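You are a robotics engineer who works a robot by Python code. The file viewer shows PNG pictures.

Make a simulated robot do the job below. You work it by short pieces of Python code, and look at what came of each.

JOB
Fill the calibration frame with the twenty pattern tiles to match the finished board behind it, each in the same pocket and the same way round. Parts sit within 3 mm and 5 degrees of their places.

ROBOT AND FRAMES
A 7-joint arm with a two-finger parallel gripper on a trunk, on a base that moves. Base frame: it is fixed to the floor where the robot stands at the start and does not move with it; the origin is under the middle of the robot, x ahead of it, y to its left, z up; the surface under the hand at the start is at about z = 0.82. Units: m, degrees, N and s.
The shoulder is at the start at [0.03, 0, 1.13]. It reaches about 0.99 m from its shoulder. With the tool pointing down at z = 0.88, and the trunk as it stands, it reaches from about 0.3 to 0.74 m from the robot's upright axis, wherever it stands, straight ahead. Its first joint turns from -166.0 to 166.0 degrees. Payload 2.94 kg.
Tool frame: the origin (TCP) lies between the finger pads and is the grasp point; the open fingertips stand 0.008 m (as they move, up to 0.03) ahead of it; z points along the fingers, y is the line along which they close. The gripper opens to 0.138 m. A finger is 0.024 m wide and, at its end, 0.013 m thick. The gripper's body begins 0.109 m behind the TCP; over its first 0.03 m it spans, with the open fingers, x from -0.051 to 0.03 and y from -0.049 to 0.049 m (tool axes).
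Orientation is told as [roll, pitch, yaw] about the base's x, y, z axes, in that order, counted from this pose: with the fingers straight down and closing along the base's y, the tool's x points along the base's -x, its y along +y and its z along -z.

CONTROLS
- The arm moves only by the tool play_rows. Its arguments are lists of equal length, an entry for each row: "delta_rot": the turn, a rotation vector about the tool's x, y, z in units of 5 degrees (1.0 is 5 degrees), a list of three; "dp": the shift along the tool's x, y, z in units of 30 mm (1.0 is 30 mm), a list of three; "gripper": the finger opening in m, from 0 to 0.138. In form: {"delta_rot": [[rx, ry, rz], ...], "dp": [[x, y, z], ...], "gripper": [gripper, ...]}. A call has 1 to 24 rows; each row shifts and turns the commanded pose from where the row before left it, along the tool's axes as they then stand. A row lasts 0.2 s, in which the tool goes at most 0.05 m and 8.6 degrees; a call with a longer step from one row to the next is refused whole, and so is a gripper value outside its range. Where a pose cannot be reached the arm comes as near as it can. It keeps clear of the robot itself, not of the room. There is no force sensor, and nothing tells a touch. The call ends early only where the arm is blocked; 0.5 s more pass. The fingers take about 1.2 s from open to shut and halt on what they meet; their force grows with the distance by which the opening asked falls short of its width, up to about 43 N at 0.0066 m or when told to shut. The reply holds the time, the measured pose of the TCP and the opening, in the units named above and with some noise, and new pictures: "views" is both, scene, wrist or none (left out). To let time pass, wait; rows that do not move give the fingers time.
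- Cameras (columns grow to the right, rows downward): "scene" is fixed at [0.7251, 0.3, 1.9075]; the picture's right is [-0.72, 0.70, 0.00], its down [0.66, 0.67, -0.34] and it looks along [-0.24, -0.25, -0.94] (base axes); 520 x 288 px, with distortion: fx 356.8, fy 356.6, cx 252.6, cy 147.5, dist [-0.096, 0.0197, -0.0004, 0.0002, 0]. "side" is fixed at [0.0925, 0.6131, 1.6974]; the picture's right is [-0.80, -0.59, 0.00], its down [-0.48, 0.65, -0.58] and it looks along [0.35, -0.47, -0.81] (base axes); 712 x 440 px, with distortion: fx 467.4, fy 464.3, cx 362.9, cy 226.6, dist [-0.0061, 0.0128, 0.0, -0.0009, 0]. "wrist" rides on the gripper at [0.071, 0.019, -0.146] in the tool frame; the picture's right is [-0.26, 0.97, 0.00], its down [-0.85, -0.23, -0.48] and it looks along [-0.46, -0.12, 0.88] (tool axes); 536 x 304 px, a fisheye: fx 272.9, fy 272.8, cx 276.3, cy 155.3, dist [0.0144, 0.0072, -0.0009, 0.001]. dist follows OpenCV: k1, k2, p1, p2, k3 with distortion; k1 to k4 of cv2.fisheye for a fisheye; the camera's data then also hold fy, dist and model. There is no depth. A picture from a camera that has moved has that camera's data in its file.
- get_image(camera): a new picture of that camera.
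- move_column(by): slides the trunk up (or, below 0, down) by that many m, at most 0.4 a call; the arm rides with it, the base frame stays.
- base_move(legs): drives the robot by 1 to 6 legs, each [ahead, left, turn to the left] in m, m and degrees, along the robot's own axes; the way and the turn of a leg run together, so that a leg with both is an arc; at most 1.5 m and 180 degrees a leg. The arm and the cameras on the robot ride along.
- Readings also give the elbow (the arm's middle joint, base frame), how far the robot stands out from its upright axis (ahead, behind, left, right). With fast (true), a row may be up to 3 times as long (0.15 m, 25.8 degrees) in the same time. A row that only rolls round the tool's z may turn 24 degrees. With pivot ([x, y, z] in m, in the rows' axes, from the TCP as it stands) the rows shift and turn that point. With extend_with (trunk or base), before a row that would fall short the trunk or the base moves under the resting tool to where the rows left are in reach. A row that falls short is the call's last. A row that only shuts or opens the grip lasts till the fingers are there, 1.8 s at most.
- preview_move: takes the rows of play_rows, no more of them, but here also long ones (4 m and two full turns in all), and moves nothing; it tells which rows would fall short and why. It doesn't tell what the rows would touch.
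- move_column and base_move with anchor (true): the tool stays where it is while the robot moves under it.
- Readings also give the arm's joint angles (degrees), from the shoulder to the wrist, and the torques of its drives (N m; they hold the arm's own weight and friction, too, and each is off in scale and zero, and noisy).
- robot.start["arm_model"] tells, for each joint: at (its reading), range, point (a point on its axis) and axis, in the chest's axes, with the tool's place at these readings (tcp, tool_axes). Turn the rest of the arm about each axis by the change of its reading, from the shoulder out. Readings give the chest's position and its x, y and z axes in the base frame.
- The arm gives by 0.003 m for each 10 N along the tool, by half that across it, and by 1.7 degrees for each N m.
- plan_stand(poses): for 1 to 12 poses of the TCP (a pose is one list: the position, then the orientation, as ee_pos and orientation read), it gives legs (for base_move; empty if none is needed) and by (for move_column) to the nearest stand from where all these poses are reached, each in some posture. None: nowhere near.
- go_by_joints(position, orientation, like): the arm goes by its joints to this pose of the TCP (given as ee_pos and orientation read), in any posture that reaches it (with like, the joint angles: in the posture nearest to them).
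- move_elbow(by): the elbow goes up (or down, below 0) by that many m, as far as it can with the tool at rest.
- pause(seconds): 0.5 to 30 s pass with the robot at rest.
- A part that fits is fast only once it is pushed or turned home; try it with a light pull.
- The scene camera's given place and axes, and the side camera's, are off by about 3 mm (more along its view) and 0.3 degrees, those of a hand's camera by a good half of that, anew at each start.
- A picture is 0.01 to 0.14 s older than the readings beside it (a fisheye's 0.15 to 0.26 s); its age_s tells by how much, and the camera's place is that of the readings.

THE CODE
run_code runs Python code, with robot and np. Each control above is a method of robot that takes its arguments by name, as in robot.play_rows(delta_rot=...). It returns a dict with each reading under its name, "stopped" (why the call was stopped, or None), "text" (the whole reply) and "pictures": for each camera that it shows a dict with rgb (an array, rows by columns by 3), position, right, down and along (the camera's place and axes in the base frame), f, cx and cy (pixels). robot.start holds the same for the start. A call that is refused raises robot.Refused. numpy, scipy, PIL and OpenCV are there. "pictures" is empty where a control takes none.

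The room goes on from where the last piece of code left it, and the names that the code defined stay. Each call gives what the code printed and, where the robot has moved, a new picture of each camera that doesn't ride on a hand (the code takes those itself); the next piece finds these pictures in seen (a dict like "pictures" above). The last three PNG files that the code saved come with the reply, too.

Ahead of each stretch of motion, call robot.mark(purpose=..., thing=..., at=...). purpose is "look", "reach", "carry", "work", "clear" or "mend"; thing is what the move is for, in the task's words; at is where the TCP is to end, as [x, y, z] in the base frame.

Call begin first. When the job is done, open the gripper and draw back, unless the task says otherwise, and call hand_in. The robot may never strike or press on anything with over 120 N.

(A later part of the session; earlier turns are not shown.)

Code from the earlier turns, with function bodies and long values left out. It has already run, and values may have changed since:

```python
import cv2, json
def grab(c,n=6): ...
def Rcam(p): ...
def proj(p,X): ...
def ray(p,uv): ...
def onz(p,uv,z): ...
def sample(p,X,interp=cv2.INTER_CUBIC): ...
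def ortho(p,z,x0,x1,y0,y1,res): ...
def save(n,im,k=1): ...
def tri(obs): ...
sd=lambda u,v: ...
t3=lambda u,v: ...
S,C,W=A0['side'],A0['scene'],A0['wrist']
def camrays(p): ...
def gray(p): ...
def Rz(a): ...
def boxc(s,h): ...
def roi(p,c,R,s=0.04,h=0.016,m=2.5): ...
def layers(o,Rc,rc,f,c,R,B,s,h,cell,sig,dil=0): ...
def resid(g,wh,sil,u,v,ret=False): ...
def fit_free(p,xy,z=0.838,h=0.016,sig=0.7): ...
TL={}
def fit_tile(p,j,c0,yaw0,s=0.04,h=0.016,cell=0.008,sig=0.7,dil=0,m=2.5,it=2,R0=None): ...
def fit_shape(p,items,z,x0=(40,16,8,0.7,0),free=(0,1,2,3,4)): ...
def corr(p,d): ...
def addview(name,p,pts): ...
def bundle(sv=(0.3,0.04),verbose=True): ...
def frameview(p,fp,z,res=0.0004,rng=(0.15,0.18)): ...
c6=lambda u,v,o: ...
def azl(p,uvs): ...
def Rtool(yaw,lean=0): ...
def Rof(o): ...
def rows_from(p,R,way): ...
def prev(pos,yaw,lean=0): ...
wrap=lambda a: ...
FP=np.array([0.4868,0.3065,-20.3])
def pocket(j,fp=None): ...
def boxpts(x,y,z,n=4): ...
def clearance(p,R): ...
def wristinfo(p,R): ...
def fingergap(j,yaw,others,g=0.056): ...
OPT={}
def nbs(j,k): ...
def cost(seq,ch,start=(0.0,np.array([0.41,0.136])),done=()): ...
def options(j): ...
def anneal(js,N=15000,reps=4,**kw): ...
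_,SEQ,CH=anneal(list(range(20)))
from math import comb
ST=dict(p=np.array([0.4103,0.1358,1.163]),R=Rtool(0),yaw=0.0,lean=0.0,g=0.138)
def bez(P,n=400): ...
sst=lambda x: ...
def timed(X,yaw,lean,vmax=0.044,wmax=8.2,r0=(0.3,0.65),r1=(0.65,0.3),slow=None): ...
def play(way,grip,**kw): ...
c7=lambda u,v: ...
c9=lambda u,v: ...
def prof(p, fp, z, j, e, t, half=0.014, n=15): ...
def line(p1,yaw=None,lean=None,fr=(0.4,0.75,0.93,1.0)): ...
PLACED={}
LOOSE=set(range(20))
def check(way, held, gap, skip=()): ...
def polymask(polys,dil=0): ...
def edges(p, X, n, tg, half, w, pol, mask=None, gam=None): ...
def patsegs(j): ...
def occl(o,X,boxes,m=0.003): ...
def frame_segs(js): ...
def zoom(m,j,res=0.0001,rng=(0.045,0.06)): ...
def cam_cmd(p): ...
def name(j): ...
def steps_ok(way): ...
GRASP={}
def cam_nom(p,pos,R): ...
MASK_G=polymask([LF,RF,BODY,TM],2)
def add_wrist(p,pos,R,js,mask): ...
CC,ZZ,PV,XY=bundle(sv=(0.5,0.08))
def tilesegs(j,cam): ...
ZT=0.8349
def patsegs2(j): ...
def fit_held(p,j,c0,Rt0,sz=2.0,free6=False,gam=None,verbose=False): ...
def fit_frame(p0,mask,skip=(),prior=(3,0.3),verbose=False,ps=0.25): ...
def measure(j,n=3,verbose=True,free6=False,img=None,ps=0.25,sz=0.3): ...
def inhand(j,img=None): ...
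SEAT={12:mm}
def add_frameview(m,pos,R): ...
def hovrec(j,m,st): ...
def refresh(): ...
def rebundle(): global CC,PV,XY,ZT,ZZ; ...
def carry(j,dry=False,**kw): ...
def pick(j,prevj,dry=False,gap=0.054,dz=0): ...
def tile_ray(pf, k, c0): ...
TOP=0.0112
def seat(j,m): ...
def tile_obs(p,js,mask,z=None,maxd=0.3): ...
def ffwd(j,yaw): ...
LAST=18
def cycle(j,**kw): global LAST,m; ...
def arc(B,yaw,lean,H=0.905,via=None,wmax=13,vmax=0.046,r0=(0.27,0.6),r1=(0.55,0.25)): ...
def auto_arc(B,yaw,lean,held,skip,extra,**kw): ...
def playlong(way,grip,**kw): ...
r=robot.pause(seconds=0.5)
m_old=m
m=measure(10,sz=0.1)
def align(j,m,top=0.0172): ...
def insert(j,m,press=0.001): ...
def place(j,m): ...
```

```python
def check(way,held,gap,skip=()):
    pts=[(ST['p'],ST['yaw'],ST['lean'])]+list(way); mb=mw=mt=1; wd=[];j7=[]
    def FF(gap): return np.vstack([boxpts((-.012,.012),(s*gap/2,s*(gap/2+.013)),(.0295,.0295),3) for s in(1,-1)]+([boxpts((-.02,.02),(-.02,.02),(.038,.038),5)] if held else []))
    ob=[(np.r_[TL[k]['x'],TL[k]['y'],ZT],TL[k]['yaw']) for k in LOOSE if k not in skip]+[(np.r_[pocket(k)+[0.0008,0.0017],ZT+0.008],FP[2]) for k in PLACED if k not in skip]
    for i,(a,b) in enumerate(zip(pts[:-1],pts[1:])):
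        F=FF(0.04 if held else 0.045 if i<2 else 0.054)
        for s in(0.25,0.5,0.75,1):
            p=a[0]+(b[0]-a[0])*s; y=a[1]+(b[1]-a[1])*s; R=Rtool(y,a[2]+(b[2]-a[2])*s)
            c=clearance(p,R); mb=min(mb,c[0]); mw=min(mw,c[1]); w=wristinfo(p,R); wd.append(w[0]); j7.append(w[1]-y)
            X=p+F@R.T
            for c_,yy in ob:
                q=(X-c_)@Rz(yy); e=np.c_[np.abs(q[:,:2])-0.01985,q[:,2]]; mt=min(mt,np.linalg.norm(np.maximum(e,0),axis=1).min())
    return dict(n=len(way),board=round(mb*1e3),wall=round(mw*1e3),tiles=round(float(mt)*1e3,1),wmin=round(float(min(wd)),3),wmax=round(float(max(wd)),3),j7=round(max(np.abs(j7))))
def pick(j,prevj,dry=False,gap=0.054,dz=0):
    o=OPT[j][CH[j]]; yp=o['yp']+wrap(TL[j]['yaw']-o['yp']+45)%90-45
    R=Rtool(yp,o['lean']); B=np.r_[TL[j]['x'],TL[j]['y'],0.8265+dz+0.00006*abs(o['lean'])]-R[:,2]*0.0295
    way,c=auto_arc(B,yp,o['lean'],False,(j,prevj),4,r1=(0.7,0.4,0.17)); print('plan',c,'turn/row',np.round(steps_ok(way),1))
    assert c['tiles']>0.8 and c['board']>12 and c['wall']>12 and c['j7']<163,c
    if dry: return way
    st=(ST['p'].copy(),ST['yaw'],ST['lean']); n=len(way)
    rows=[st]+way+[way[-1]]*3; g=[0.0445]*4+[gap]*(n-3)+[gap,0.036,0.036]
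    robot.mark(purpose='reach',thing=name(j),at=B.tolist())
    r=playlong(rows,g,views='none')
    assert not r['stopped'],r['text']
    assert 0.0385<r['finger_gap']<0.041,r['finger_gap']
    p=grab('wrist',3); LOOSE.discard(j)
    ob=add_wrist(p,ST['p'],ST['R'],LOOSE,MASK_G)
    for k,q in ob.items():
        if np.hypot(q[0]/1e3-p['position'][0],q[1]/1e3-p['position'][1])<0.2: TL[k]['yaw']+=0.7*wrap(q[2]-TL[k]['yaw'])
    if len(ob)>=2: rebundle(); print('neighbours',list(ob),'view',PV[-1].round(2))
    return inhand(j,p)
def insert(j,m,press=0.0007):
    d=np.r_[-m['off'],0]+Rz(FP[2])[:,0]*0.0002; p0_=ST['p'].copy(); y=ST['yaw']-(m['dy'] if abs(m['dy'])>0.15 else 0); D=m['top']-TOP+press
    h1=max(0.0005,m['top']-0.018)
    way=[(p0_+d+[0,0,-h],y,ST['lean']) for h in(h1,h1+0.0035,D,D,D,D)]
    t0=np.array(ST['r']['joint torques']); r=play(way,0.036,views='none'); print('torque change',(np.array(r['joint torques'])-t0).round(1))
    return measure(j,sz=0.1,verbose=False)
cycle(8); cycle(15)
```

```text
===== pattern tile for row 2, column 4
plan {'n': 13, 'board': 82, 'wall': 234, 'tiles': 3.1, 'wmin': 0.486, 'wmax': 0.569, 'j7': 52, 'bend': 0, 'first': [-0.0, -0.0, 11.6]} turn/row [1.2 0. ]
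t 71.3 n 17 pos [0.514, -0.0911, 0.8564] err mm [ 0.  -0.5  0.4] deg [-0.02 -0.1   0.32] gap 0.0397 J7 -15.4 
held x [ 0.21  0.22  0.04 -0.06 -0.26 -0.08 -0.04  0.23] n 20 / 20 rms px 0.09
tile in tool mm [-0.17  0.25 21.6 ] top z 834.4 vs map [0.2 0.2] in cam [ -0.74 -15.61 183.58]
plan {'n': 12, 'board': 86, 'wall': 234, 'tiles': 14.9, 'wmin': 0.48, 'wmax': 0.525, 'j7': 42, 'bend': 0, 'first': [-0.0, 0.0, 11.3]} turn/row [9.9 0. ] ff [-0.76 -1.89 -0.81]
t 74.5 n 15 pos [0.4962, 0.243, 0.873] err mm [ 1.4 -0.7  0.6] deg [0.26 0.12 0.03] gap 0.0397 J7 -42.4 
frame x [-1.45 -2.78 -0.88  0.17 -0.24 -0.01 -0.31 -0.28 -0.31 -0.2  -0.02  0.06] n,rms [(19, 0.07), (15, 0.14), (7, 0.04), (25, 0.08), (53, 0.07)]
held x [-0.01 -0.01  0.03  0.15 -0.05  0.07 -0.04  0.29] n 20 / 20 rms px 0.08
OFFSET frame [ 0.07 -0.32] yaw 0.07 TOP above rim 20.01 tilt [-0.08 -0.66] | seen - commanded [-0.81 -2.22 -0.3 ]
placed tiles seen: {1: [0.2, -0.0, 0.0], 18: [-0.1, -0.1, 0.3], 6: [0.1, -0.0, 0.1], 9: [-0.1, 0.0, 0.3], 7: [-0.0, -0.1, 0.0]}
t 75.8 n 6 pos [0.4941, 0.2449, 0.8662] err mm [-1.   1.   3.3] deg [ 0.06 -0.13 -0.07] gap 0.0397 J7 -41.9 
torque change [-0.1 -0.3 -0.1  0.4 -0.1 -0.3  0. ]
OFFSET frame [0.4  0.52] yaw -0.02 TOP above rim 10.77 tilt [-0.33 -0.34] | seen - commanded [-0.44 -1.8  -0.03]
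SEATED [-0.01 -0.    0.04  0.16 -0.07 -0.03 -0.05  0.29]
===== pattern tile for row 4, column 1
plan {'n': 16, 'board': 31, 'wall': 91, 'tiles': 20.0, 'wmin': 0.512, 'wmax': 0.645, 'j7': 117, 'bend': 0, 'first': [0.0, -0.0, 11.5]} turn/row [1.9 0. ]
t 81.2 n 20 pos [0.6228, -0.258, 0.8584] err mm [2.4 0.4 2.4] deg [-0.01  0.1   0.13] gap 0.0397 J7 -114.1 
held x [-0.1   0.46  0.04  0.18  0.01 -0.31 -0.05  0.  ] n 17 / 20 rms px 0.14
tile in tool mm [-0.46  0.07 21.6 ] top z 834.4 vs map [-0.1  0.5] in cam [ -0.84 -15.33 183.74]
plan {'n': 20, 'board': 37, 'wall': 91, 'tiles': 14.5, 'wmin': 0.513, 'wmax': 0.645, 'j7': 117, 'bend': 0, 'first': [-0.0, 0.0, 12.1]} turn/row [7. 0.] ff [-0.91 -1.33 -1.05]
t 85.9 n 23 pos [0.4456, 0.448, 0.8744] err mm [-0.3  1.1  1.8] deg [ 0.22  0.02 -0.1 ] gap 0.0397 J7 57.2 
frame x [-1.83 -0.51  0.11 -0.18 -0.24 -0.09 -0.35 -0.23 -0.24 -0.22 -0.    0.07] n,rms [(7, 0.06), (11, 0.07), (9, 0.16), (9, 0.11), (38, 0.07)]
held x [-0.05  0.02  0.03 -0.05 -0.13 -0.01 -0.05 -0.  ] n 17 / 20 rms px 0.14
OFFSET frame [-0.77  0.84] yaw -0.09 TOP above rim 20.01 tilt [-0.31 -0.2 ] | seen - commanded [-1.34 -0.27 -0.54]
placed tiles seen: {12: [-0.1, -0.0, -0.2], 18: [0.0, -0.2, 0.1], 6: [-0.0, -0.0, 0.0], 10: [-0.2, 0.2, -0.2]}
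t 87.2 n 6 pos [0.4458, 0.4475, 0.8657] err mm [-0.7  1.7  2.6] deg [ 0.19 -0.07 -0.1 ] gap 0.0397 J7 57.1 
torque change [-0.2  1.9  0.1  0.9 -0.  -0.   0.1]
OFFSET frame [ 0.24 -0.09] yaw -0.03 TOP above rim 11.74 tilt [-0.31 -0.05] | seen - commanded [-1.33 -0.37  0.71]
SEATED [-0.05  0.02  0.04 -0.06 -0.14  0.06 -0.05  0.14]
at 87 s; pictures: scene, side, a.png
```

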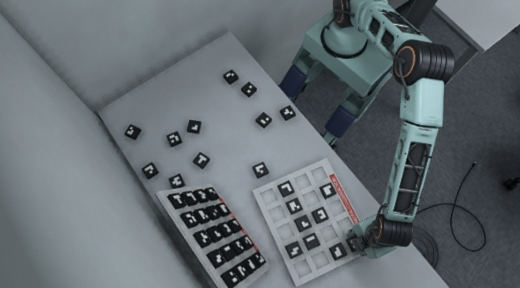

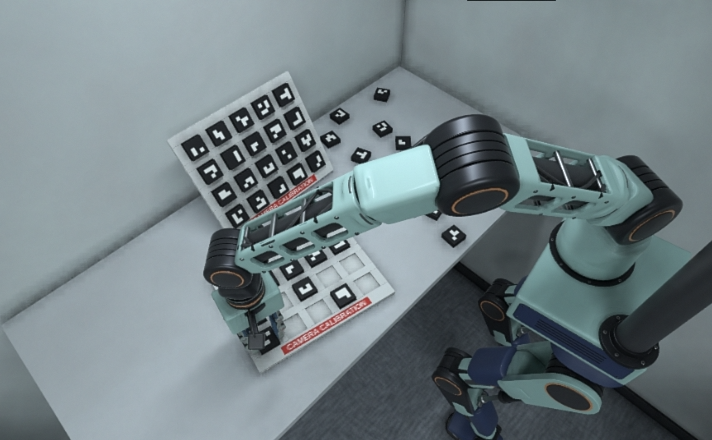

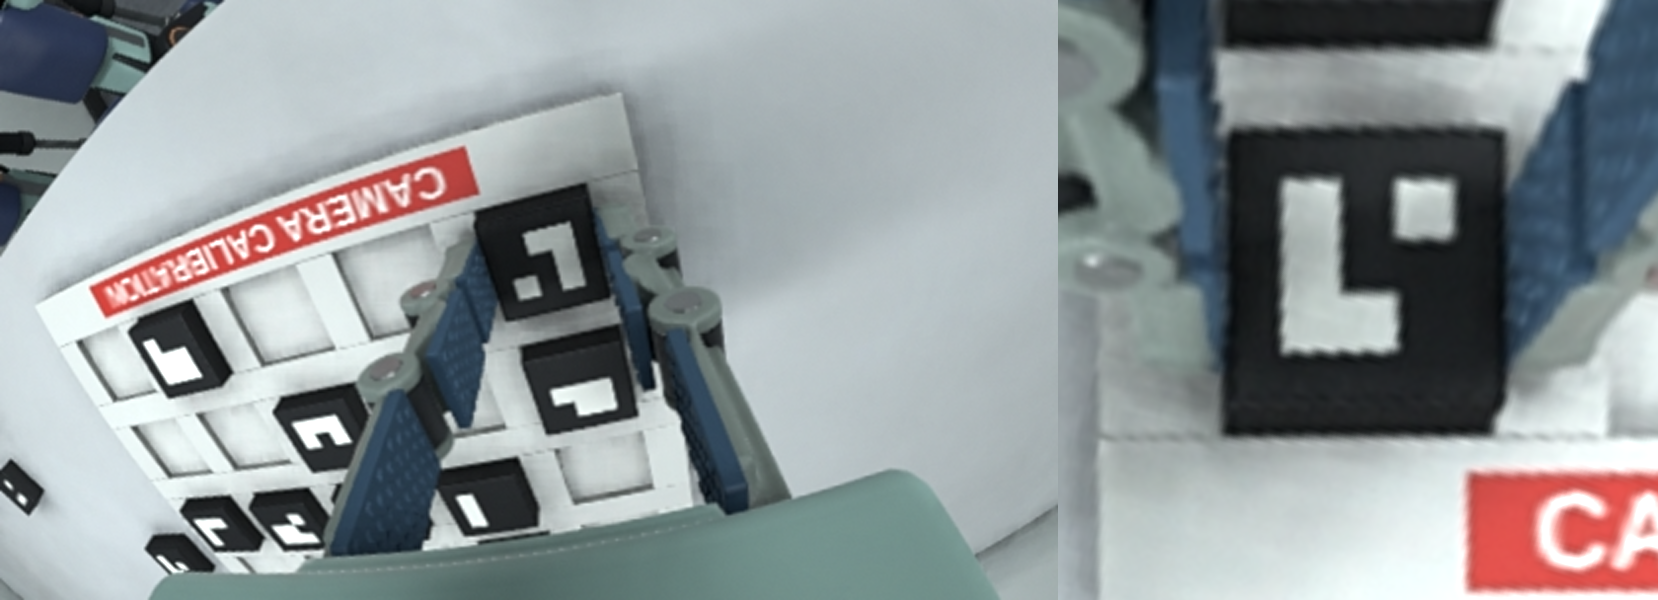

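```python
def upd(tl,g=0.5):
    for k,(d,n_) in tl.items():
        if n_>=6: PLACED[k]['off']=PLACED[k]['off']+g*d[:2]/1e3; PLACED[k]['dy']+=g*d[2]
upd(m['D']['tl'])
def cycle(j,**kw):
    global LAST,m
    print('=====',name(j)); pg=pick(j,LAST,**kw); LAST=j
    finish(j)
def finish(j):
    global m
    m=carry(j); tl=m['D']['tl']
    print('placed tiles seen:',{k:v[0].round(1).tolist() for k,v in tl.items() if v[1]>=4}); 
    assert np.abs(m['off']).max()<0.004 and np.abs(m['xh'][:3]).max()<0.6
    upd(tl)
    m,ok=place(j,m)
    save('a.png',np.hstack([cv2.resize(m['p']['rgb']*1.3,(1058,600),interpolation=cv2.INTER_CUBIC),zoom(m,j,0.00015)[:600,100:700]*1.6]))
    assert ok
cycle(13); cycle(3)
```

```text
===== pattern tile for row 3, column 4
plan {'n': 17, 'board': 200, 'wall': 208, 'tiles': 17.7, 'wmin': 0.309, 'wmax': 0.61, 'j7': 67, 'bend': 0, 'first': [-0.0, -0.1, 12.3]} turn/row [1.6 0. ]
t 92.3 n 21 pos [0.3116, -0.1387, 0.857] err mm [-0.3  2.9  1. ] deg [ 0.2   0.1  -0.21] gap 0.0397 J7 -46.5 
wrist [ 0.71  0.16 -1.09  0.1  -0.2   0.2 ] z [833.94 831.88]
neighbours [0, 2] view [ 1.07  0.16 -0.27 -0.02 -0.19 -0.1 ]
held x [-0.54  0.25  0.03  0.01 -0.18 -0.04 -0.05  0.  ] n 14 / 14 rms px 0.08
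tile in tool mm [ 0.54  0.25 22.03] top z 834.0 vs map [-0.5  0.2] in cam [ -1.04 -16.25 183.54]
plan {'n': 14, 'board': 163, 'wall': 208, 'tiles': 5.4, 'wmin': 0.314, 'wmax': 0.489, 'j7': 53, 'bend': 0, 'first': [0.0, 0.0, 11.4]} turn/row [2.1 0. ] ff [-1.13 -1.73 -0.48]
t 95.8 n 17 pos [0.4429, 0.2639, 0.8738] err mm [1.9 0.4 1.3] deg [ 0.06 -0.13  0.26] gap 0.0397 J7 38.2 
frame x [-1.79  0.1   1.84  0.08 -0.14  0.23 -0.41 -0.24 -0.22 -0.27 -0.02  0.15] n,rms [(12, 0.08), (26, 0.08), (19, 0.16), (23, 0.13), (75, 0.1)]
held x [-0.05 -0.01  0.02 -0.02 -0.08  0.02 -0.03 -0.1 ] n 12 / 14 rms px 0.05
OFFSET frame [1.25 0.34] yaw 0.20 TOP above rim 18.52 tilt [-0.32  0.11] | seen - commanded [ 0.17 -1.85 -1.46]
placed tiles seen: {12: [0.0, 0.0, -0.0], 1: [-0.0, 0.0, -0.3], 18: [-0.1, -0.0, 0.1], 6: [0.0, 0.1, 0.1], 10: [-0.1, 0.1, 0.0], 8: [-0.2, -0.1, 0.2], 15: [0.0, 0.2, -0.2]}
t 97.1 n 6 pos [0.441, 0.2649, 0.8666] err mm [1.1 1.4 2.1] deg [ 0.06 -0.13  0.06] gap 0.0397 J7 38.6 
torque change [-0.6  0.1  0.6  0.   0.2 -0.1  0.1]
OFFSET frame [-0.69  0.33] yaw -0.09 TOP above rim 11.88 tilt [-0.34  0.14] | seen - commanded [-0.56 -1.24 -0.08]
SEATED [-0.03 -0.03  0.01 -0.04 -0.13  0.18 -0.03 -0.99]
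===== pattern tile for row 1, column 4
plan {'n': 15, 'board': 44, 'wall': 116, 'tiles': 3.1, 'wmin': 0.48, 'wmax': 0.61, 'j7': 53, 'bend': 0, 'first': [0.0, -0.0, 11.6]} turn/row [0.1 0. ]
t 101.9 n 19 pos [0.6134, -0.1788, 0.8555] err mm [ 0.5  1.8 -0.5] deg [0.  0.  0.1] gap 0.0397 J7 -10.2 
held x [ 1.28 -0.42  0.07 -0.13 -0.26 -0.18 -0.02  0.26] n 22 / 22 rms px 0.16
tile in tool mm [-1.34  0.03 22.  ] top z 834.0 vs map [ 1.3 -0.4] in cam [ -0.77 -14.58 184.41]
plan {'n': 13, 'board': 32, 'wall': 116, 'tiles': 16.5, 'wmin': 0.531, 'wmax': 0.61, 'j7': 44, 'bend': 0.04, 'first': [-0.0, 0.0, 12.2]} turn/row [0.1 0. ] ff [-0.55 -1.82 -0.53]
t 105.3 n 16 pos [0.5481, 0.225, 0.8744] err mm [0.5 0.8 1.9] deg [ 0.06 -0.13 -0.06] gap 0.0397 J7 30.5 
frame x [-2.15 -0.17  0.11  0.02 -0.09 -0.15 -0.43 -0.23 -0.28 -0.28 -0.03  0.12] n,rms [(4, 0.06), (15, 0.06), (13, 0.07), (5, 0.04), (51, 0.07)]
held x [-0.03  0.03  0.06 -0.11 -0.2  -0.15 -0.01  0.  ] n 19 / 22 rms px 0.16
OFFSET frame [-0.56  0.17] yaw -0.37 TOP above rim 19.94 tilt [-0.56  0.14] | seen - commanded [-1.02 -1.47 -0.09]
placed tiles seen: {1: [-0.1, 0.1, -0.1], 6: [-0.0, 0.1, 0.1], 9: [-0.0, -0.1, 0.2], 7: [-0.0, 0.0, -0.0], 8: [-0.0, 0.0, -0.1]}
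t 106.5 n 6 pos [0.5478, 0.2227, 0.8643] err mm [-0.4 -1.1  1.2] deg [ 0.28 -0.1  -0.03] gap 0.0397 J7 29.8 
torque change [-0.1 -0.8 -0.8 -0.6 -0.2 -0.3 -0. ]
OFFSET frame [ 0.79 -0.72] yaw 0.12 TOP above rim 10.86 tilt [-0.46  0.13] | seen - commanded [-0.72 -2.36  0.27]
SEATED [-0.04  0.03  0.06 -0.11 -0.18 -0.15 -0.02  0.59]
at 107 s; pictures: scene, side, a.png
```

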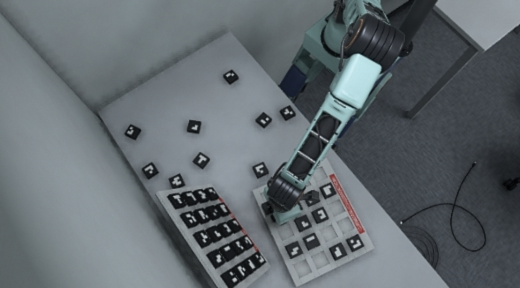

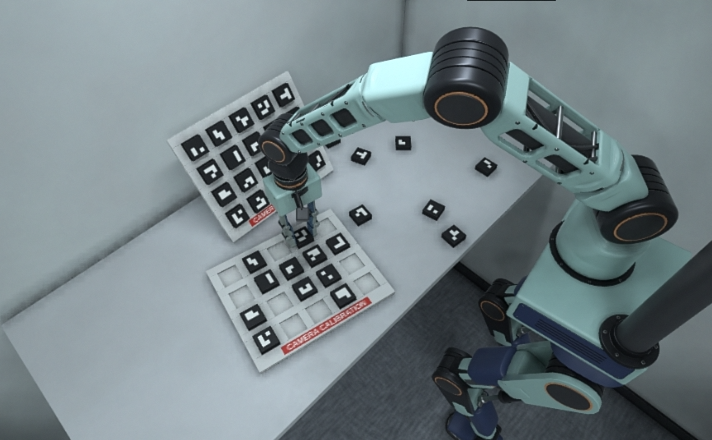

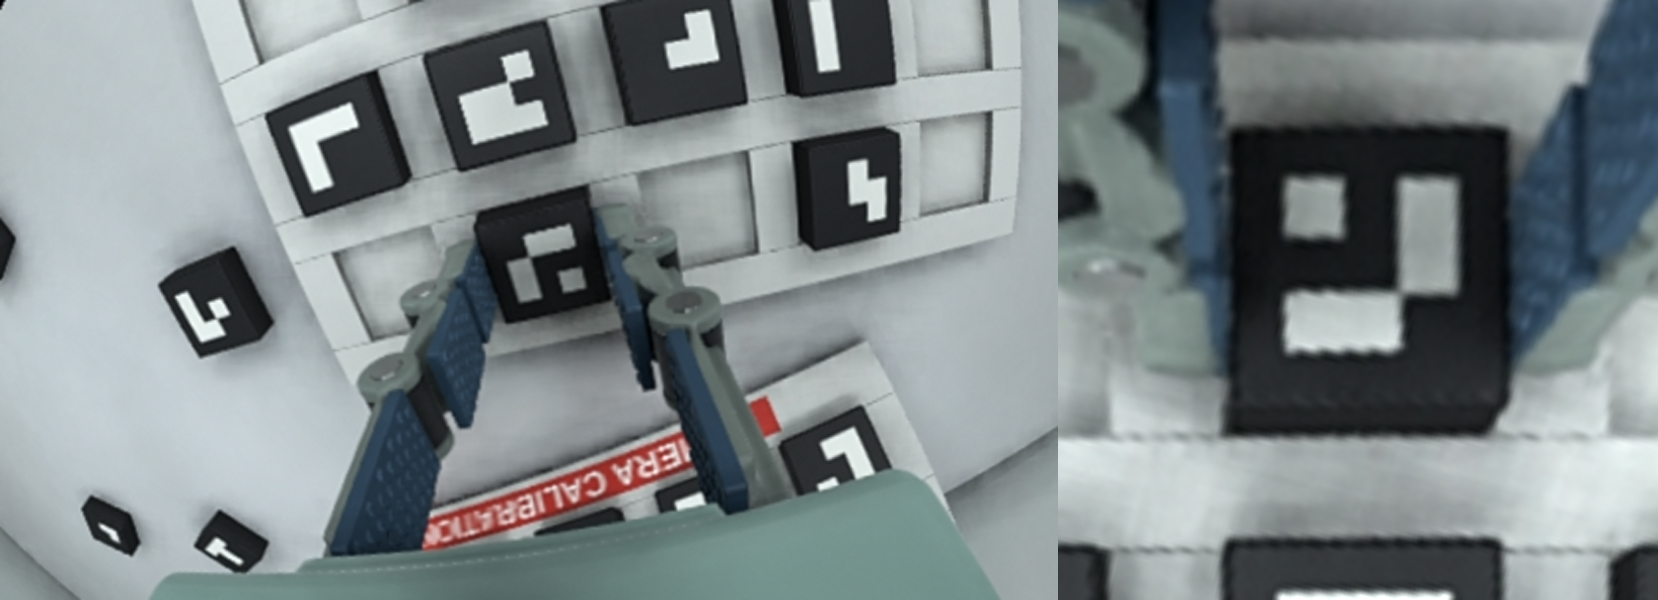

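```python
def insert(j,m,press=0.0007,gain=(0.65,0.8)):
    Rf=Rz(FP[2])[:2,:2]; d=np.r_[Rf@(-(m['off']@Rf)*gain+[0.00015,0.00005]),0]
    p0_=ST['p'].copy(); y=ST['yaw']-(0.7*m['dy'] if abs(m['dy'])>0.15 else 0); D=m['top']-TOP+press
    h1=max(0.0005,m['top']-0.018)
    way=[(p0_+d+[0,0,-h],y,ST['lean']) for h in(h1,h1+0.0035,D,D,D,D)]
    t0=np.array(ST['r']['joint torques']); r=play(way,0.036,views='none'); print('torque change',(np.array(r['joint torques'])-t0).round(1))
    return measure(j,sz=0.1,verbose=False)
def align(j,m,top=0.0175):
    tgt=ST['p']+np.r_[-0.8*m['off'],min(0,top-m['top'])]
    r=play(line(tgt,ST['yaw']-m['dy'],fr=(1,1,1,1)),0.036,views='none'); return measure(j,sz=0.1,verbose=False)
def place(j,m):
    for _ in range(2):
        if np.abs(m['off']).max()>0.0016 or abs(m['dy'])>0.8: m=align(j,m)
    m=insert(j,m); ok=m['top']<0.0124 and np.abs(m['off']).max()<0.0012 and np.abs(m['xh'][:3]).max()<0.6
    print('SEATED' if ok else 'NOT SEATED',m['xh'].round(2))
    if ok: seat(j,m); SEAT[j]=m
    return m,ok
def reach_ok(way):
    W_=[(p,Rtool(y,l)) for p,y,l in way]; dr,dp=rows_from(ST['p'],ST['R'],W_)
    t=robot.preview_move(delta_rot=dr,dp=dp,gripper=[ST['g']]*len(dr))['text']
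    if 'every row is in reach' not in t: print(t); return False
    return True
_pl=playlong
def playlong(way,grip,**kw):
    assert reach_ok(way); return _pl(way,grip,**kw)
cycle(5)
```

```text
===== pattern tile for row 2, column 1
plan {'n': 15, 'board': 31, 'wall': 24, 'tiles': 23.9, 'wmin': 0.492, 'wmax': 0.682, 'j7': 43, 'bend': 0.2, 'first': [-0.0, -0.0, 11.5]} turn/row [1.3 0.8]
t 111.2 n 19 pos [0.7367, -0.1503, 0.8573] err mm [2.9 1.2 1.1] deg [-0.1   0.02 -0.06] gap 0.0397 J7 -9.5 
wrist [ 0.75 -0.13 -0.44  0.1  -0.2   0.19] z [833.39 831.23]
neighbours [11, 14] view [ 0.17  0.25  0.44  0.05 -0.08  0.04]
held x [-0.73  0.6   0.02 -0.1  -0.2  -0.31 -0.03  0.22] n 20 / 20 rms px 0.09
tile in tool mm [-0.08  0.47 23.01] top z 833.4 vs map [-0.7  0.6] in cam [ -0.72 -15.95 184.02]
plan {'n': 18, 'board': 6, 'wall': 24, 'tiles': 5.5, 'wmin': 0.493, 'wmax': 0.682, 'j7': 34, 'bend': 0.2, 'first': [-0.0, 0.0, 11.9]} turn/row [6.  0.8] ff [-0.52 -1.57  0.21]
Traceback (most recent call last):
  File "code38", line 27, in <module>
    cycle(5)
    ~~~~~^^^
  File "code37", line 9, in cycle
    finish(j)
    ~~~~~~^^^
  File "code37", line 12, in finish
    m=carry(j); tl=m['D']['tl']
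  File "code27", line 31, in carry
    assert c['tiles']>2 and c['board']>12 and c['wall']>12 and c['j7']<163,c
           ^^^^^^^^^^^^^^^^^^^^^^^^^^^^^^^^^^^^^^^^^^^^^^^^^^^^^^^^^^^^^^^
AssertionError: {'n': 18, 'board': 6, 'wall': 24, 'tiles': 5.5, 'wmin': 0.493, 'wmax': 0.682, 'j7': 34, 'bend': 0.2, 'first': [-0.0, 0.0, 11.9]}
at 111 s; pictures: scene, side
```

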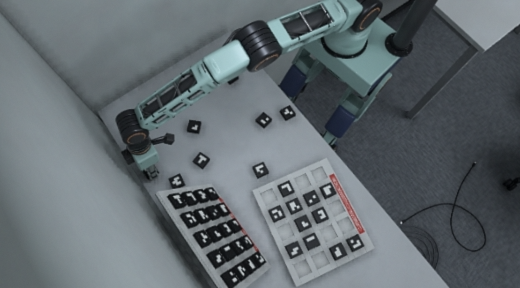

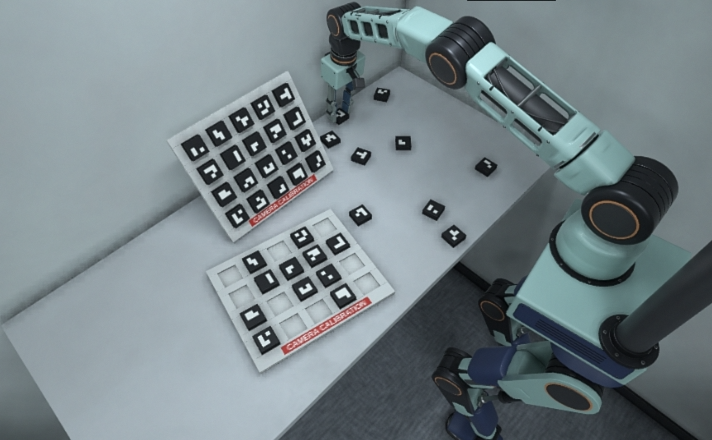

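```python
def auto_arc(B,yaw,lean,held,skip,extra,**kw):
    A=ST['p'][:2]; B2=np.array(B)[:2]; gap=0.04 if held else 0.05
    ce=min(clearance(np.array(B),Rtool(yaw,lean))[0],clearance(ST['p'],ST['R'])[0])*1e3
    cands=[(0,0.5)]+[(sh,fr) for sh in(0.04,0.08,0.12,0.16,0.2,0.25) for fr in(0.5,0.3,0.7,0.15,0.85,0.0,1.0)]
    best=None
    for sh,fr in cands:
        via=A+(B2-A)*fr-sh*np.array([0.99,-0.13])
        for wm,vm in((13,.046),(15,.049),(18,.052),(21,.056)):
            way=arc(B,yaw,lean,via=via,wmax=wm,vmax=vm,**kw)
            if len(way)+extra<=24: break
        c=check(way,held,gap,skip); c['bend']=(sh,fr); c['first']=((way[0][0]-ST['p'])*1e3).round(1).tolist()
        if best is None or c['board']>best[1]['board']: best=(way,c)
        if c['board']>=min(30,ce-3): return way,c
    return best
finish(5)
```

```text
plan {'n': 18, 'board': 33, 'wall': 24, 'tiles': 5.5, 'wmin': 0.494, 'wmax': 0.682, 'j7': 34, 'bend': (0.25, 0.0), 'first': [-0.0, 0.0, 12.3]} turn/row [8.  1.1] ff [-0.52 -1.57  0.21]
t 115.5 n 21 pos [0.5542, 0.4037, 0.8736] err mm [0.1 0.1 1. ] deg [ 0.19 -0.07  0.18] gap 0.0397 J7 -35.4 
frame x [-1.34 -1.92 -0.6   0.03  0.08  0.2  -0.39 -0.24 -0.25 -0.2  -0.02  0.01] n,rms [(8, 0.1), (5, 0.07), (6, 0.07), (6, 0.04), (39, 0.05)]
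held x [-0.03 -0.03  0.02  0.08 -0.08 -0.01 -0.02  0.22] n 20 / 20 rms px 0.09
OFFSET frame [ 1.1  -0.51] yaw 0.01 TOP above rim 18.64 tilt [-0.39 -0.18] | seen - commanded [ 0.33 -2.43 -0.64]
placed tiles seen: {1: [0.1, 0.0, 0.1], 6: [0.0, 0.0, 0.0], 10: [0.0, -0.0, 0.1], 15: [0.0, -0.0, 0.2]}
t 116.8 n 6 pos [0.5552, 0.4057, 0.8669] err mm [1.5 1.5 2.5] deg [ 0.09 -0.03  0.18] gap 0.0397 J7 -35.3 
torque change [-0.1  0.4  0.1  0.1  0.  -0.1 -0. ]
OFFSET frame [0.51 0.63] yaw -0.04 TOP above rim 11.97 tilt [-0.38 -0.18] | seen - commanded [ 0.55 -1.79  0.83]
SEATED [-0.03 -0.03  0.02  0.09 -0.09 -0.06 -0.03  0.3 ]
at 117 s; pictures: scene, side, a.png
```

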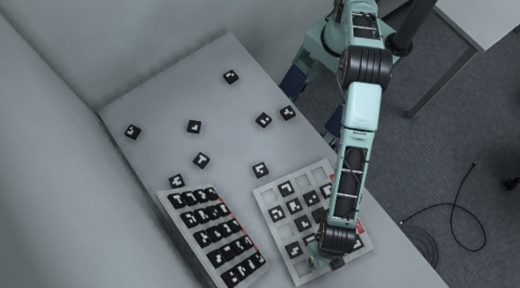

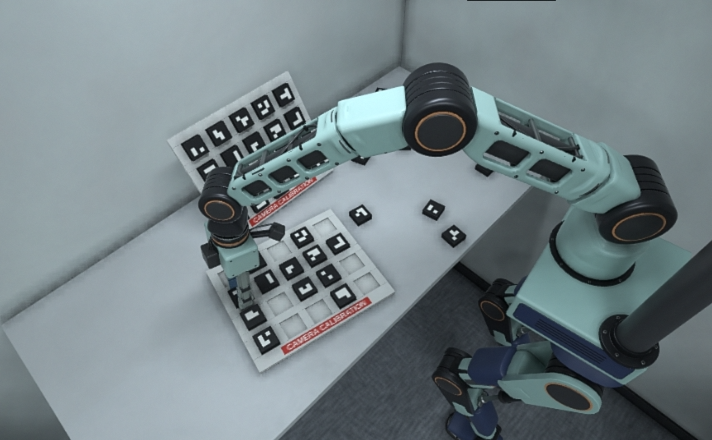

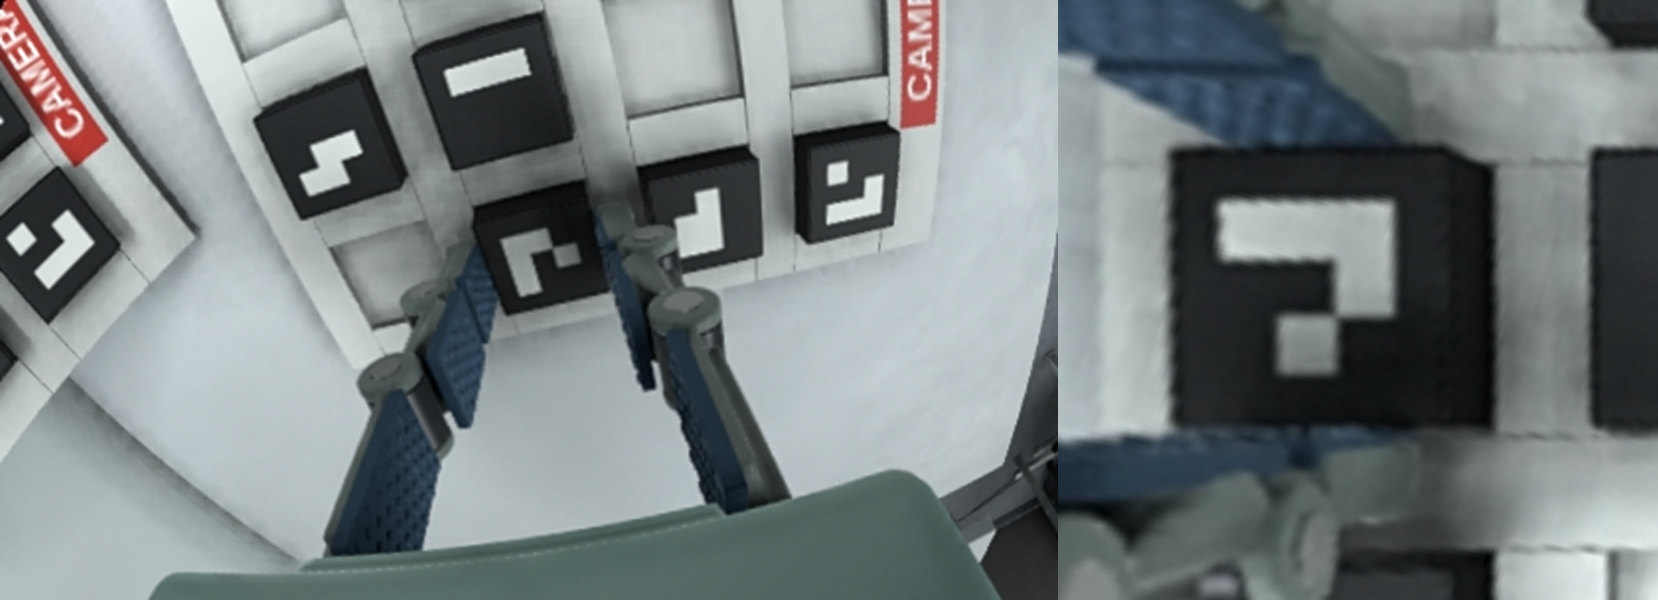

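```python
way=pick(14,5,dry=True); print(reach_ok(way))
for w in way: print(w[0].round(3),round(w[1],1),round(w[2],1),np.round(np.array(clearance(w[0],Rtool(w[1],w[2])))*1e3))
Sn=corr(grab('side',4),CC['side']); Cn=corr(grab('scene',4),CC['scene'])
print('board BR',tri([(Sn,sd(733,483)),(corr(cam_nom(W,np.array([0.4103,0.1358,1.163]),Rtool(0)),CC['wrist']),t3(741,530))]),'TR',tri([(Sn,sd(552,86)),(Cn,t3(480,575))]),'TR back',tri([(Sn,sd(552,86)),(Cn,t3(468,580))]))
save('a.png',GRASP[5]['p']['rgb']*1.4,2)
```

```text
plan {'n': 17, 'board': 11, 'wall': 43, 'tiles': 2.3, 'wmin': 0.498, 'wmax': 0.668, 'j7': 80, 'bend': (0.25, 1.0), 'first': [-0.0, -0.1, 11.6]} turn/row [0.4 0.3]
Traceback (most recent call last):
  File "code40", line 2, in <module>
    way=pick(14,5,dry=True); print(reach_ok(way))
  File "code36", line 19, in pick
    assert c['tiles']>0.8 and c['board']>12 and c['wall']>12 and c['j7']<163,c
           ^^^^^^^^^^^^^^^^^^^^^^^^^^^^^^^^^^^^^^^^^^^^^^^^^^^^^^^^^^^^^^^^^
AssertionError: {'n': 17, 'board': 11, 'wall': 43, 'tiles': 2.3, 'wmin': 0.498, 'wmax': 0.668, 'j7': 80, 'bend': (0.25, 1.0), 'first': [-0.0, -0.1, 11.6]}
at 117 s; pictures: none, as the robot has not moved
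```

```python
def arc(B,yaw,lean,H=0.905,via=None,wmax=13,vmax=0.046,r0=(0.27,0.6),r1=(0.55,0.25)):
    A=ST['p']; B=np.array(B,float); t=np.linspace(0,1,800)
    u=np.clip((t-0.045)/(1-0.045-0.03),0,1); f=10*u**3-15*u**4+6*u**5
    z=H+(A[2]-H)*(1-t)**5+(B[2]-H)*t**5
    P_=np.vstack([A[:2],(A[:2]+B[:2])/2 if via is None else np.array(via),B[:2]]); k=len(P_)-1
    xy=sum((comb(k,i)*f**i*(1-f)**(k-i))[:,None]*P_[i] for i in range(k+1))
    s=np.r_[0,np.cumsum(np.linalg.norm(np.diff(xy,axis=0),axis=1))]; s/=s[-1]
    return timed(np.c_[xy,z],ST['yaw']+(yaw-ST['yaw'])*s,ST['lean']+(lean-ST['lean'])*s,vmax=vmax,wmax=wmax,r0=r0,r1=r1)
VIA=None
def auto_arc(B,yaw,lean,held,skip,extra,**kw):
    A=ST['p'][:2]; B2=np.array(B)[:2]; gap=0.04 if held else 0.05
    ce=min(clearance(np.array(B),Rtool(yaw,lean))[0],clearance(ST['p'],ST['R'])[0])*1e3
    cands=[A+(B2-A)*fr-sh*np.array([0.99,-0.13]) for sh,fr in [(0,0.5)]+[(sh,fr) for sh in(0.04,0.08,0.12,0.16,0.2,0.25) for fr in(0.5,0.3,0.7,0.15,0.85,0.0,1.0)]] if VIA is None else [VIA]
    best=None
    for via in cands:
        for wm,vm in((13,.046),(15,.049),(18,.052),(21,.056)):
            way=arc(B,yaw,lean,via=via,wmax=wm,vmax=vm,**kw)
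            if len(way)+extra<=24: break
        c=check(way,held,gap,skip); c['via']=np.round(via,2).tolist(); c['first']=((way[0][0]-ST['p'])*1e3).round(1).tolist()
        if best is None or c['board']>best[1]['board']: best=(way,c)
        if c['board']>=min(30,ce-3): return way,c
    return best
VIA=[(0.52,0.12),(0.50,-0.12)]
way=pick(14,5,dry=True); print(reach_ok(way))
for w in way: print(w[0].round(3),round(w[1],1),round(w[2],1),np.round(np.array(clearance(w[0],Rtool(w[1],w[2])))*1e3))
Sn=corr(grab('side',4),CC['side']); Cn=corr(grab('scene',4),CC['scene'])
print('board BR',tri([(Sn,sd(733,483)),(corr(cam_nom(W,np.array([0.4103,0.1358,1.163]),Rtool(0)),CC['wrist']),t3(741,530))]),'TR',tri([(Sn,sd(552,86)),(Cn,t3(480,575))]),'TR back',tri([(Sn,sd(552,86)),(Cn,t3(468,580))]))
save('a.png',GRASP[5]['p']['rgb']*1.4,2)
```

```text
plan {'n': 17, 'board': 24, 'wall': 43, 'tiles': 2.3, 'wmin': 0.499, 'wmax': 0.668, 'j7': 81, 'via': [[0.52, 0.12], [0.5, -0.12]], 'first': [-0.0, -0.1, 12.1]} turn/row [0.3 0.2]
True
[0.554 0.404 0.876] 69.9 8.0 [ 86. 253.]
[0.551 0.383 0.89 ] 70.0 7.9 [ 83. 253.]
[0.546 0.339 0.895] 70.2 7.7 [ 78. 251.]
[0.542 0.295 0.898] 70.3 7.4 [ 76. 250.]
[0.538 0.25  0.9  ] 70.5 7.2 [ 75. 248.]
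[0.534 0.205 0.901] 70.7 7.0 [ 73. 245.]
[0.532 0.161 0.902] 70.8 6.8 [ 70. 240.]
[0.532 0.116 0.902] 71.0 6.5 [ 65. 234.]
[0.535 0.071 0.902] 71.2 6.3 [ 57. 225.]
[0.542 0.027 0.902] 71.4 6.1 [ 46. 212.]
[ 0.556 -0.015  0.901] 71.5 5.9 [ 34. 192.]
[ 0.582 -0.051  0.9  ] 71.7 5.6 [ 52. 162.]
[ 0.621 -0.072  0.897] 71.9 5.4 [ 57. 120.]
[ 0.665 -0.074  0.891] 72.0 5.2 [44. 76.]
[ 0.694 -0.069  0.88 ] 72.1 5.0 [30. 49.]
[ 0.699 -0.067  0.864] 72.2 5.0 [24. 43.]
[ 0.699 -0.067  0.856] 72.2 5.0 [24. 43.]
board BR (array([0.62816886, 0.01403311, 0.82029768]), [0.0009310248020820106, 0.0009310248020821528]) TR (array([0.75091502, 0.00132503, 1.05382411]), [0.0007220968329507312, 0.0007220968329508765]) TR back (array([ 0.76064157, -0.00646961,  1.04459987]), [0.0016899845842529581, 0.0016899845842528428])
at 117 s; pictures: scene, side, a.png
```

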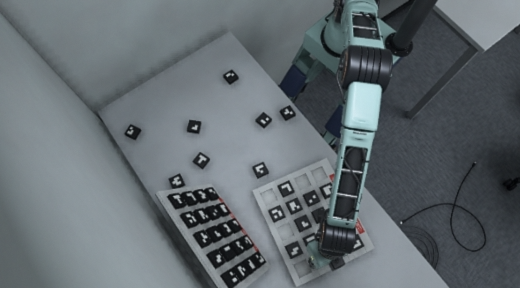

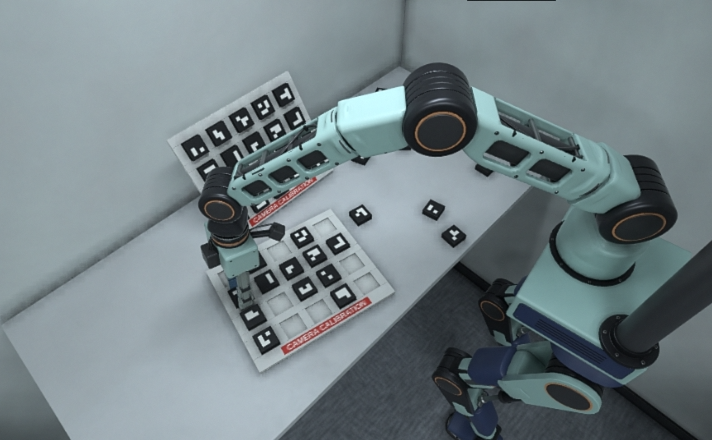

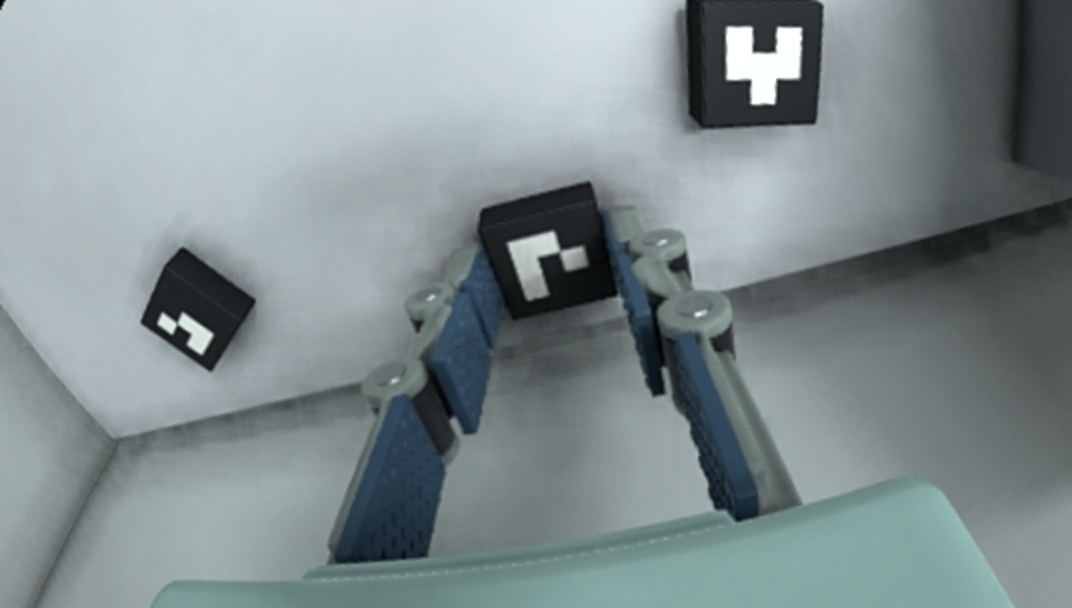

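```python
pg=pick(14,5); LAST=14
VIA=[(0.52,-0.10),(0.44,0.04)]
way=carry(14,dry=True)
finish(14); VIA=None
```

```text
plan {'n': 17, 'board': 24, 'wall': 43, 'tiles': 2.3, 'wmin': 0.499, 'wmax': 0.668, 'j7': 81, 'via': [[0.52, 0.12], [0.5, -0.12]], 'first': [-0.0, -0.1, 12.1]} turn/row [0.3 0.2]
t 122.3 n 21 pos [0.7007, -0.0662, 0.8582] err mm [1.2 1.1 2. ] deg [-0.03 -0.09  0.03] gap 0.0397 J7 -80.7 
poor fit 4 15.7 [-0.4 -0.6]
held x [-0.49 -1.   -0.02 -0.12  0.04 -0.28 -0.03  0.27] n 18 / 20 rms px 0.10
tile in tool mm [ 0.52  0.16 22.85] top z 833.4 vs map [-0.5 -1. ] in cam [ -1.18 -16.32 183.64]
plan {'n': 18, 'board': 24, 'wall': 43, 'tiles': 5.3, 'wmin': 0.423, 'wmax': 0.668, 'j7': 140, 'via': [[0.52, -0.1], [0.44, 0.04]], 'first': [-0.0, -0.0, 12.1]} turn/row [12.7  1.1] ff [-0.82 -1.38  0.1 ]
plan {'n': 18, 'board': 24, 'wall': 43, 'tiles': 5.3, 'wmin': 0.423, 'wmax': 0.668, 'j7': 140, 'via': [[0.52, -0.1], [0.44, 0.04]], 'first': [-0.0, -0.0, 12.1]} turn/row [12.7  1.1] ff [-0.82 -1.38  0.1 ]
t 126.6 n 21 pos [0.4208, 0.2116, 0.874] err mm [0.3 1.  1.3] deg [ 0.15 -0.16 -0.08] gap 0.0397 J7 111.6 
frame x [-0.8   1.62  0.31 -0.13 -0.01 -0.02 -0.34 -0.24 -0.29 -0.21 -0.03 -0.04] n,rms [(7, 0.09), (3, 0.11), (3, 0.08), (9, 0.06), (52, 0.07)]
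held x [ 0.07  0.12 -0.01  0.1  -0.02 -0.03 -0.03  0.36] n 18 / 20 rms px 0.09
OFFSET frame [-0.72  0.83] yaw -0.12 TOP above rim 19.81 tilt [-0.15 -0.31] | seen - commanded [-1.21 -0.35  0.41]
placed tiles seen: {18: [-0.1, -0.0, 0.1], 9: [-0.0, -0.0, -0.2], 8: [0.1, -0.1, -0.1], 13: [-0.0, 0.0, -0.2], 3: [-0.3, 0.1, -0.1]}
t 127.9 n 6 pos [0.4211, 0.2107, 0.8671] err mm [0.2 0.9 3.7] deg [ 0.19 -0.07 -0.09] gap 0.0397 J7 111.0 
torque change [ 1.   1.3 -0.6  0.7 -0.2 -0.7  0. ]
OFFSET frame [0.37 0.3 ] yaw -0.12 TOP above rim 11.74 tilt [ 0.02 -0.28] | seen - commanded [-0.73 -0.44  1.65]
SEATED [ 0.06  0.12 -0.02  0.08 -0.02 -0.09 -0.02 -0.89]
at 128 s; pictures: scene, side, a.png
```

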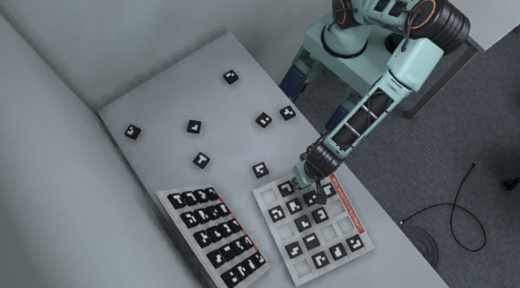

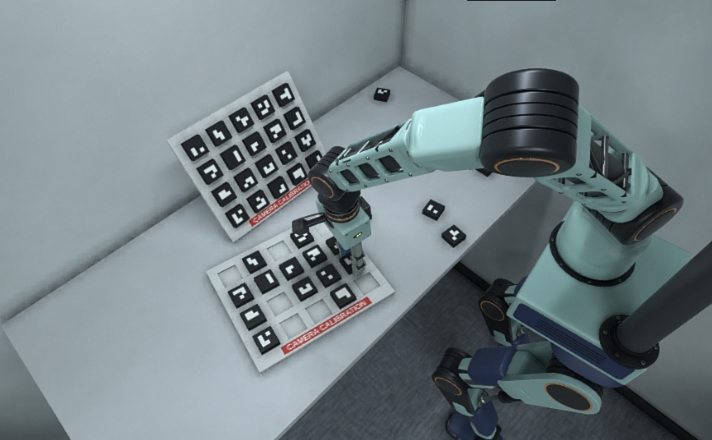

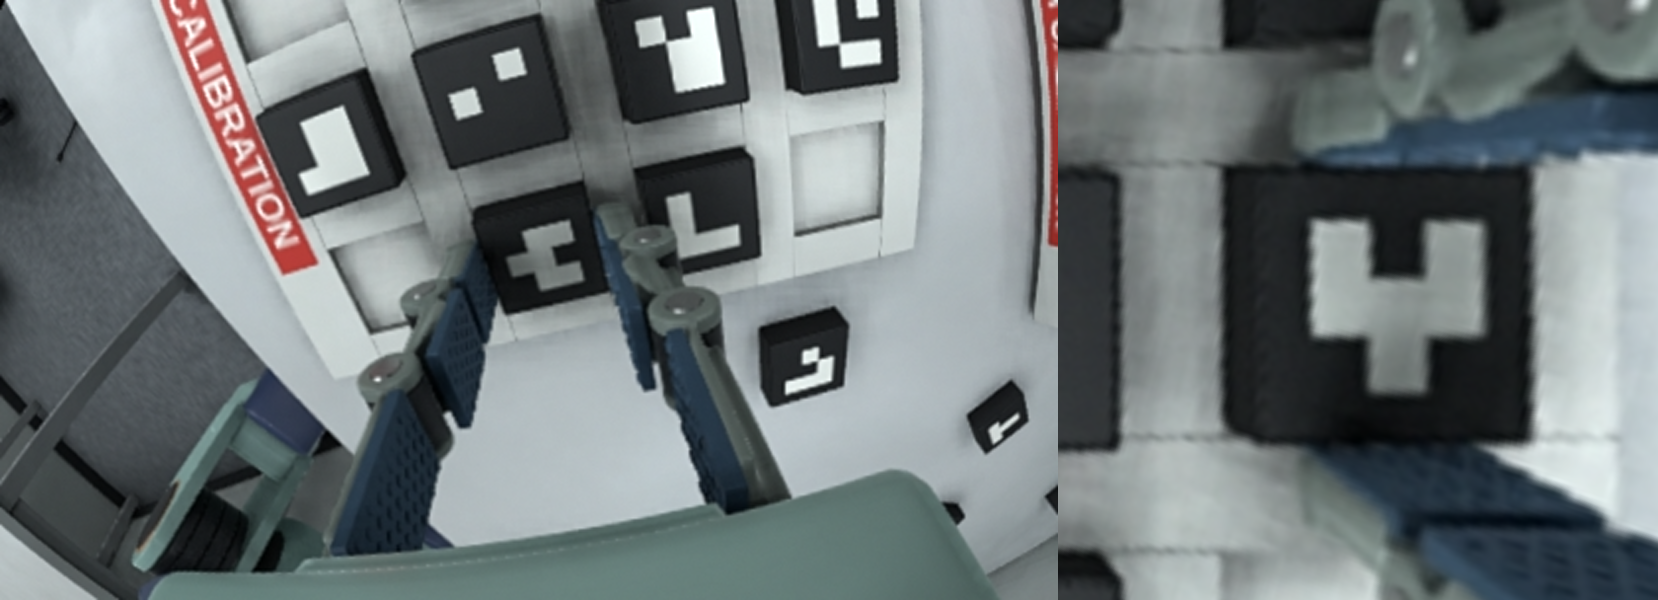

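```python
cycle(0); cycle(11)
```

```text
===== pattern tile for row 1, column 1
plan {'n': 10, 'board': 157, 'wall': 333, 'tiles': 2.0, 'wmin': 0.327, 'wmax': 0.462, 'j7': 140, 'via': [0.39, 0.09], 'first': [-0.0, -0.0, 11.1]} turn/row [4.  0.8]
t 131.6 n 14 pos [0.3573, -0.0239, 0.8563] err mm [0.7 0.6 0.3] deg [ 0.09  0.11 -0.17] gap 0.0397 J7 48.1 
held x [ 0.09  0.44  0.08 -0.54  0.01 -0.24 -0.02  0.35] n 16 / 16 rms px 0.16
tile in tool mm [ 0.44  0.11 22.53] top z 833.5 vs map [0.1 0.4] in cam [ -1.2  -16.08 183.4 ]
plan {'n': 15, 'board': 47, 'wall': 197, 'tiles': 5.2, 'wmin': 0.327, 'wmax': 0.697, 'j7': 83, 'via': [0.48, 0.18], 'first': [0.0, 0.0, 11.7]} turn/row [6. 0.] ff [-0.68 -1.7   0.06]
t 135.3 n 18 pos [0.6102, 0.3863, 0.8724] err mm [ 0.5 -0.2 -0.1] deg [-0.15  0.16  0.34] gap 0.0397 J7 48.0 
frame x [-2.25  0.58 -0.1  -0.08  0.02  0.41 -0.35 -0.23 -0.33 -0.26 -0.03  0.1 ] n,rms [(3, 0.1), (6, 0.04), (4, 0.11), (3, 0.1), (87, 0.06)]
held x [-0.07  0.04  0.06 -0.11 -0.29  0.02 -0.01  0.  ] n 13 / 16 rms px 0.14
OFFSET frame [-0.32 -0.59] yaw 0.29 TOP above rim 19.75 tilt [-0.59  0.45] | seen - commanded [-1.18 -2.14  0.32]
placed tiles seen: {12: [-0.0, 0.0, -0.1], 1: [0.2, -0.0, -0.0], 6: [0.0, 0.0, 0.0], 7: [-0.1, -0.0, -0.2], 8: [-0.0, -0.0, 0.1], 13: [-0.0, 0.0, 0.0], 3: [-0.3, 0.1, -0.1], 5: [-0.4, -0.5, 0.2]}
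t 136.6 n 6 pos [0.6097, 0.3861, 0.864] err mm [-0.5 -0.8  0.8] deg [0.   0.   0.04] gap 0.0397 J7 48.6 
torque change [-0.4  0.   0.3  0.3  0.1 -0.1 -0. ]
OFFSET frame [-0.    0.31] yaw -0.16 TOP above rim 10.58 tilt [-0.62  0.44] | seen - commanded [-1.09 -1.77  0.39]
SEATED [-0.05  0.04  0.06 -0.12 -0.34  0.09 -0.01 -0.57]
===== pattern tile for row 3, column 2
plan {'n': 20, 'board': 30, 'wall': 30, 'tiles': 3.0, 'wmin': 0.524, 'wmax': 0.698, 'j7': 54, 'via': [0.51, -0.07], 'first': [-0.0, -0.1, 11.9]} turn/row [2.6 0.6]
t 142.3 n 24 pos [0.6932, -0.2983, 0.8575] err mm [1.6 0.6 1.3] deg [0.09 0.03 0.21] gap 0.0397 J7 -52.6 
held x [-0.14  0.03 -0.01 -0.04  0.04 -0.37 -0.02  0.39] n 18 / 18 rms px 0.08
tile in tool mm [-0.97  0.08 23.29] top z 833.4 vs map [-0.1  0. ] in cam [ -0.88 -15.24 184.72]
plan {'n': 20, 'board': 41, 'wall': 30, 'tiles': 5.2, 'wmin': 0.476, 'wmax': 0.693, 'j7': 152, 'via': [0.47, 0.05], 'first': [-0.0, 0.0, 12.0]} turn/row [8.  1.4] ff [-0.67 -1.02 -0.02]
t 147.0 n 23 pos [0.4835, 0.3777, 0.8743] err mm [1.5 1.  1.5] deg [0.13 0.06 0.22] gap 0.0397 J7 131.1 
frame x [ 0.9   0.53  0.01  0.07 -0.02  0.27 -0.32 -0.26 -0.26 -0.18 -0.02  0.13] n,rms [(6, 0.06), (3, 0.13), (3, 0.03), (6, 0.16), (90, 0.08)]
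held x [ 0.09  0.18 -0.01  0.05  0.01  0.12 -0.03  0.3 ] n 18 / 18 rms px 0.07
OFFSET frame [0.94 0.57] yaw 0.24 TOP above rim 20.00 tilt [ 0.18 -0.13] | seen - commanded [ 0.42 -0.8   0.48]
placed tiles seen: {12: [-0.0, 0.0, -0.2], 1: [0.0, -0.0, -0.0], 18: [-0.2, 0.1, -0.1], 6: [0.1, -0.1, 0.0], 10: [0.1, 0.0, -0.0], 15: [0.1, -0.0, -0.1], 13: [-0.2, 0.1, 0.1], 3: [-0.1, 0.0, 0.2], 5: [-0.2, -0.4, 0.2], 0: [-0.2, -0.1, 0.1]}
t 148.3 n 6 pos [0.483, 0.377, 0.8653] err mm [1.5 0.5 2. ] deg [ 0.  -0.   0.4] gap 0.0397 J7 131.2 
torque change [-0.7  0.4  0.4 -0.1  0.2 -0.1  0. ]
OFFSET frame [0.06 0.16] yaw 0.33 TOP above rim 11.11 tilt [ 0.13 -0.11] | seen - commanded [ 0.04 -0.67  1.09]
SEATED [ 0.09  0.17 -0.02  0.05  0.01  0.24 -0.02 -1.49]
at 148 s; pictures: scene, side, a.png
```

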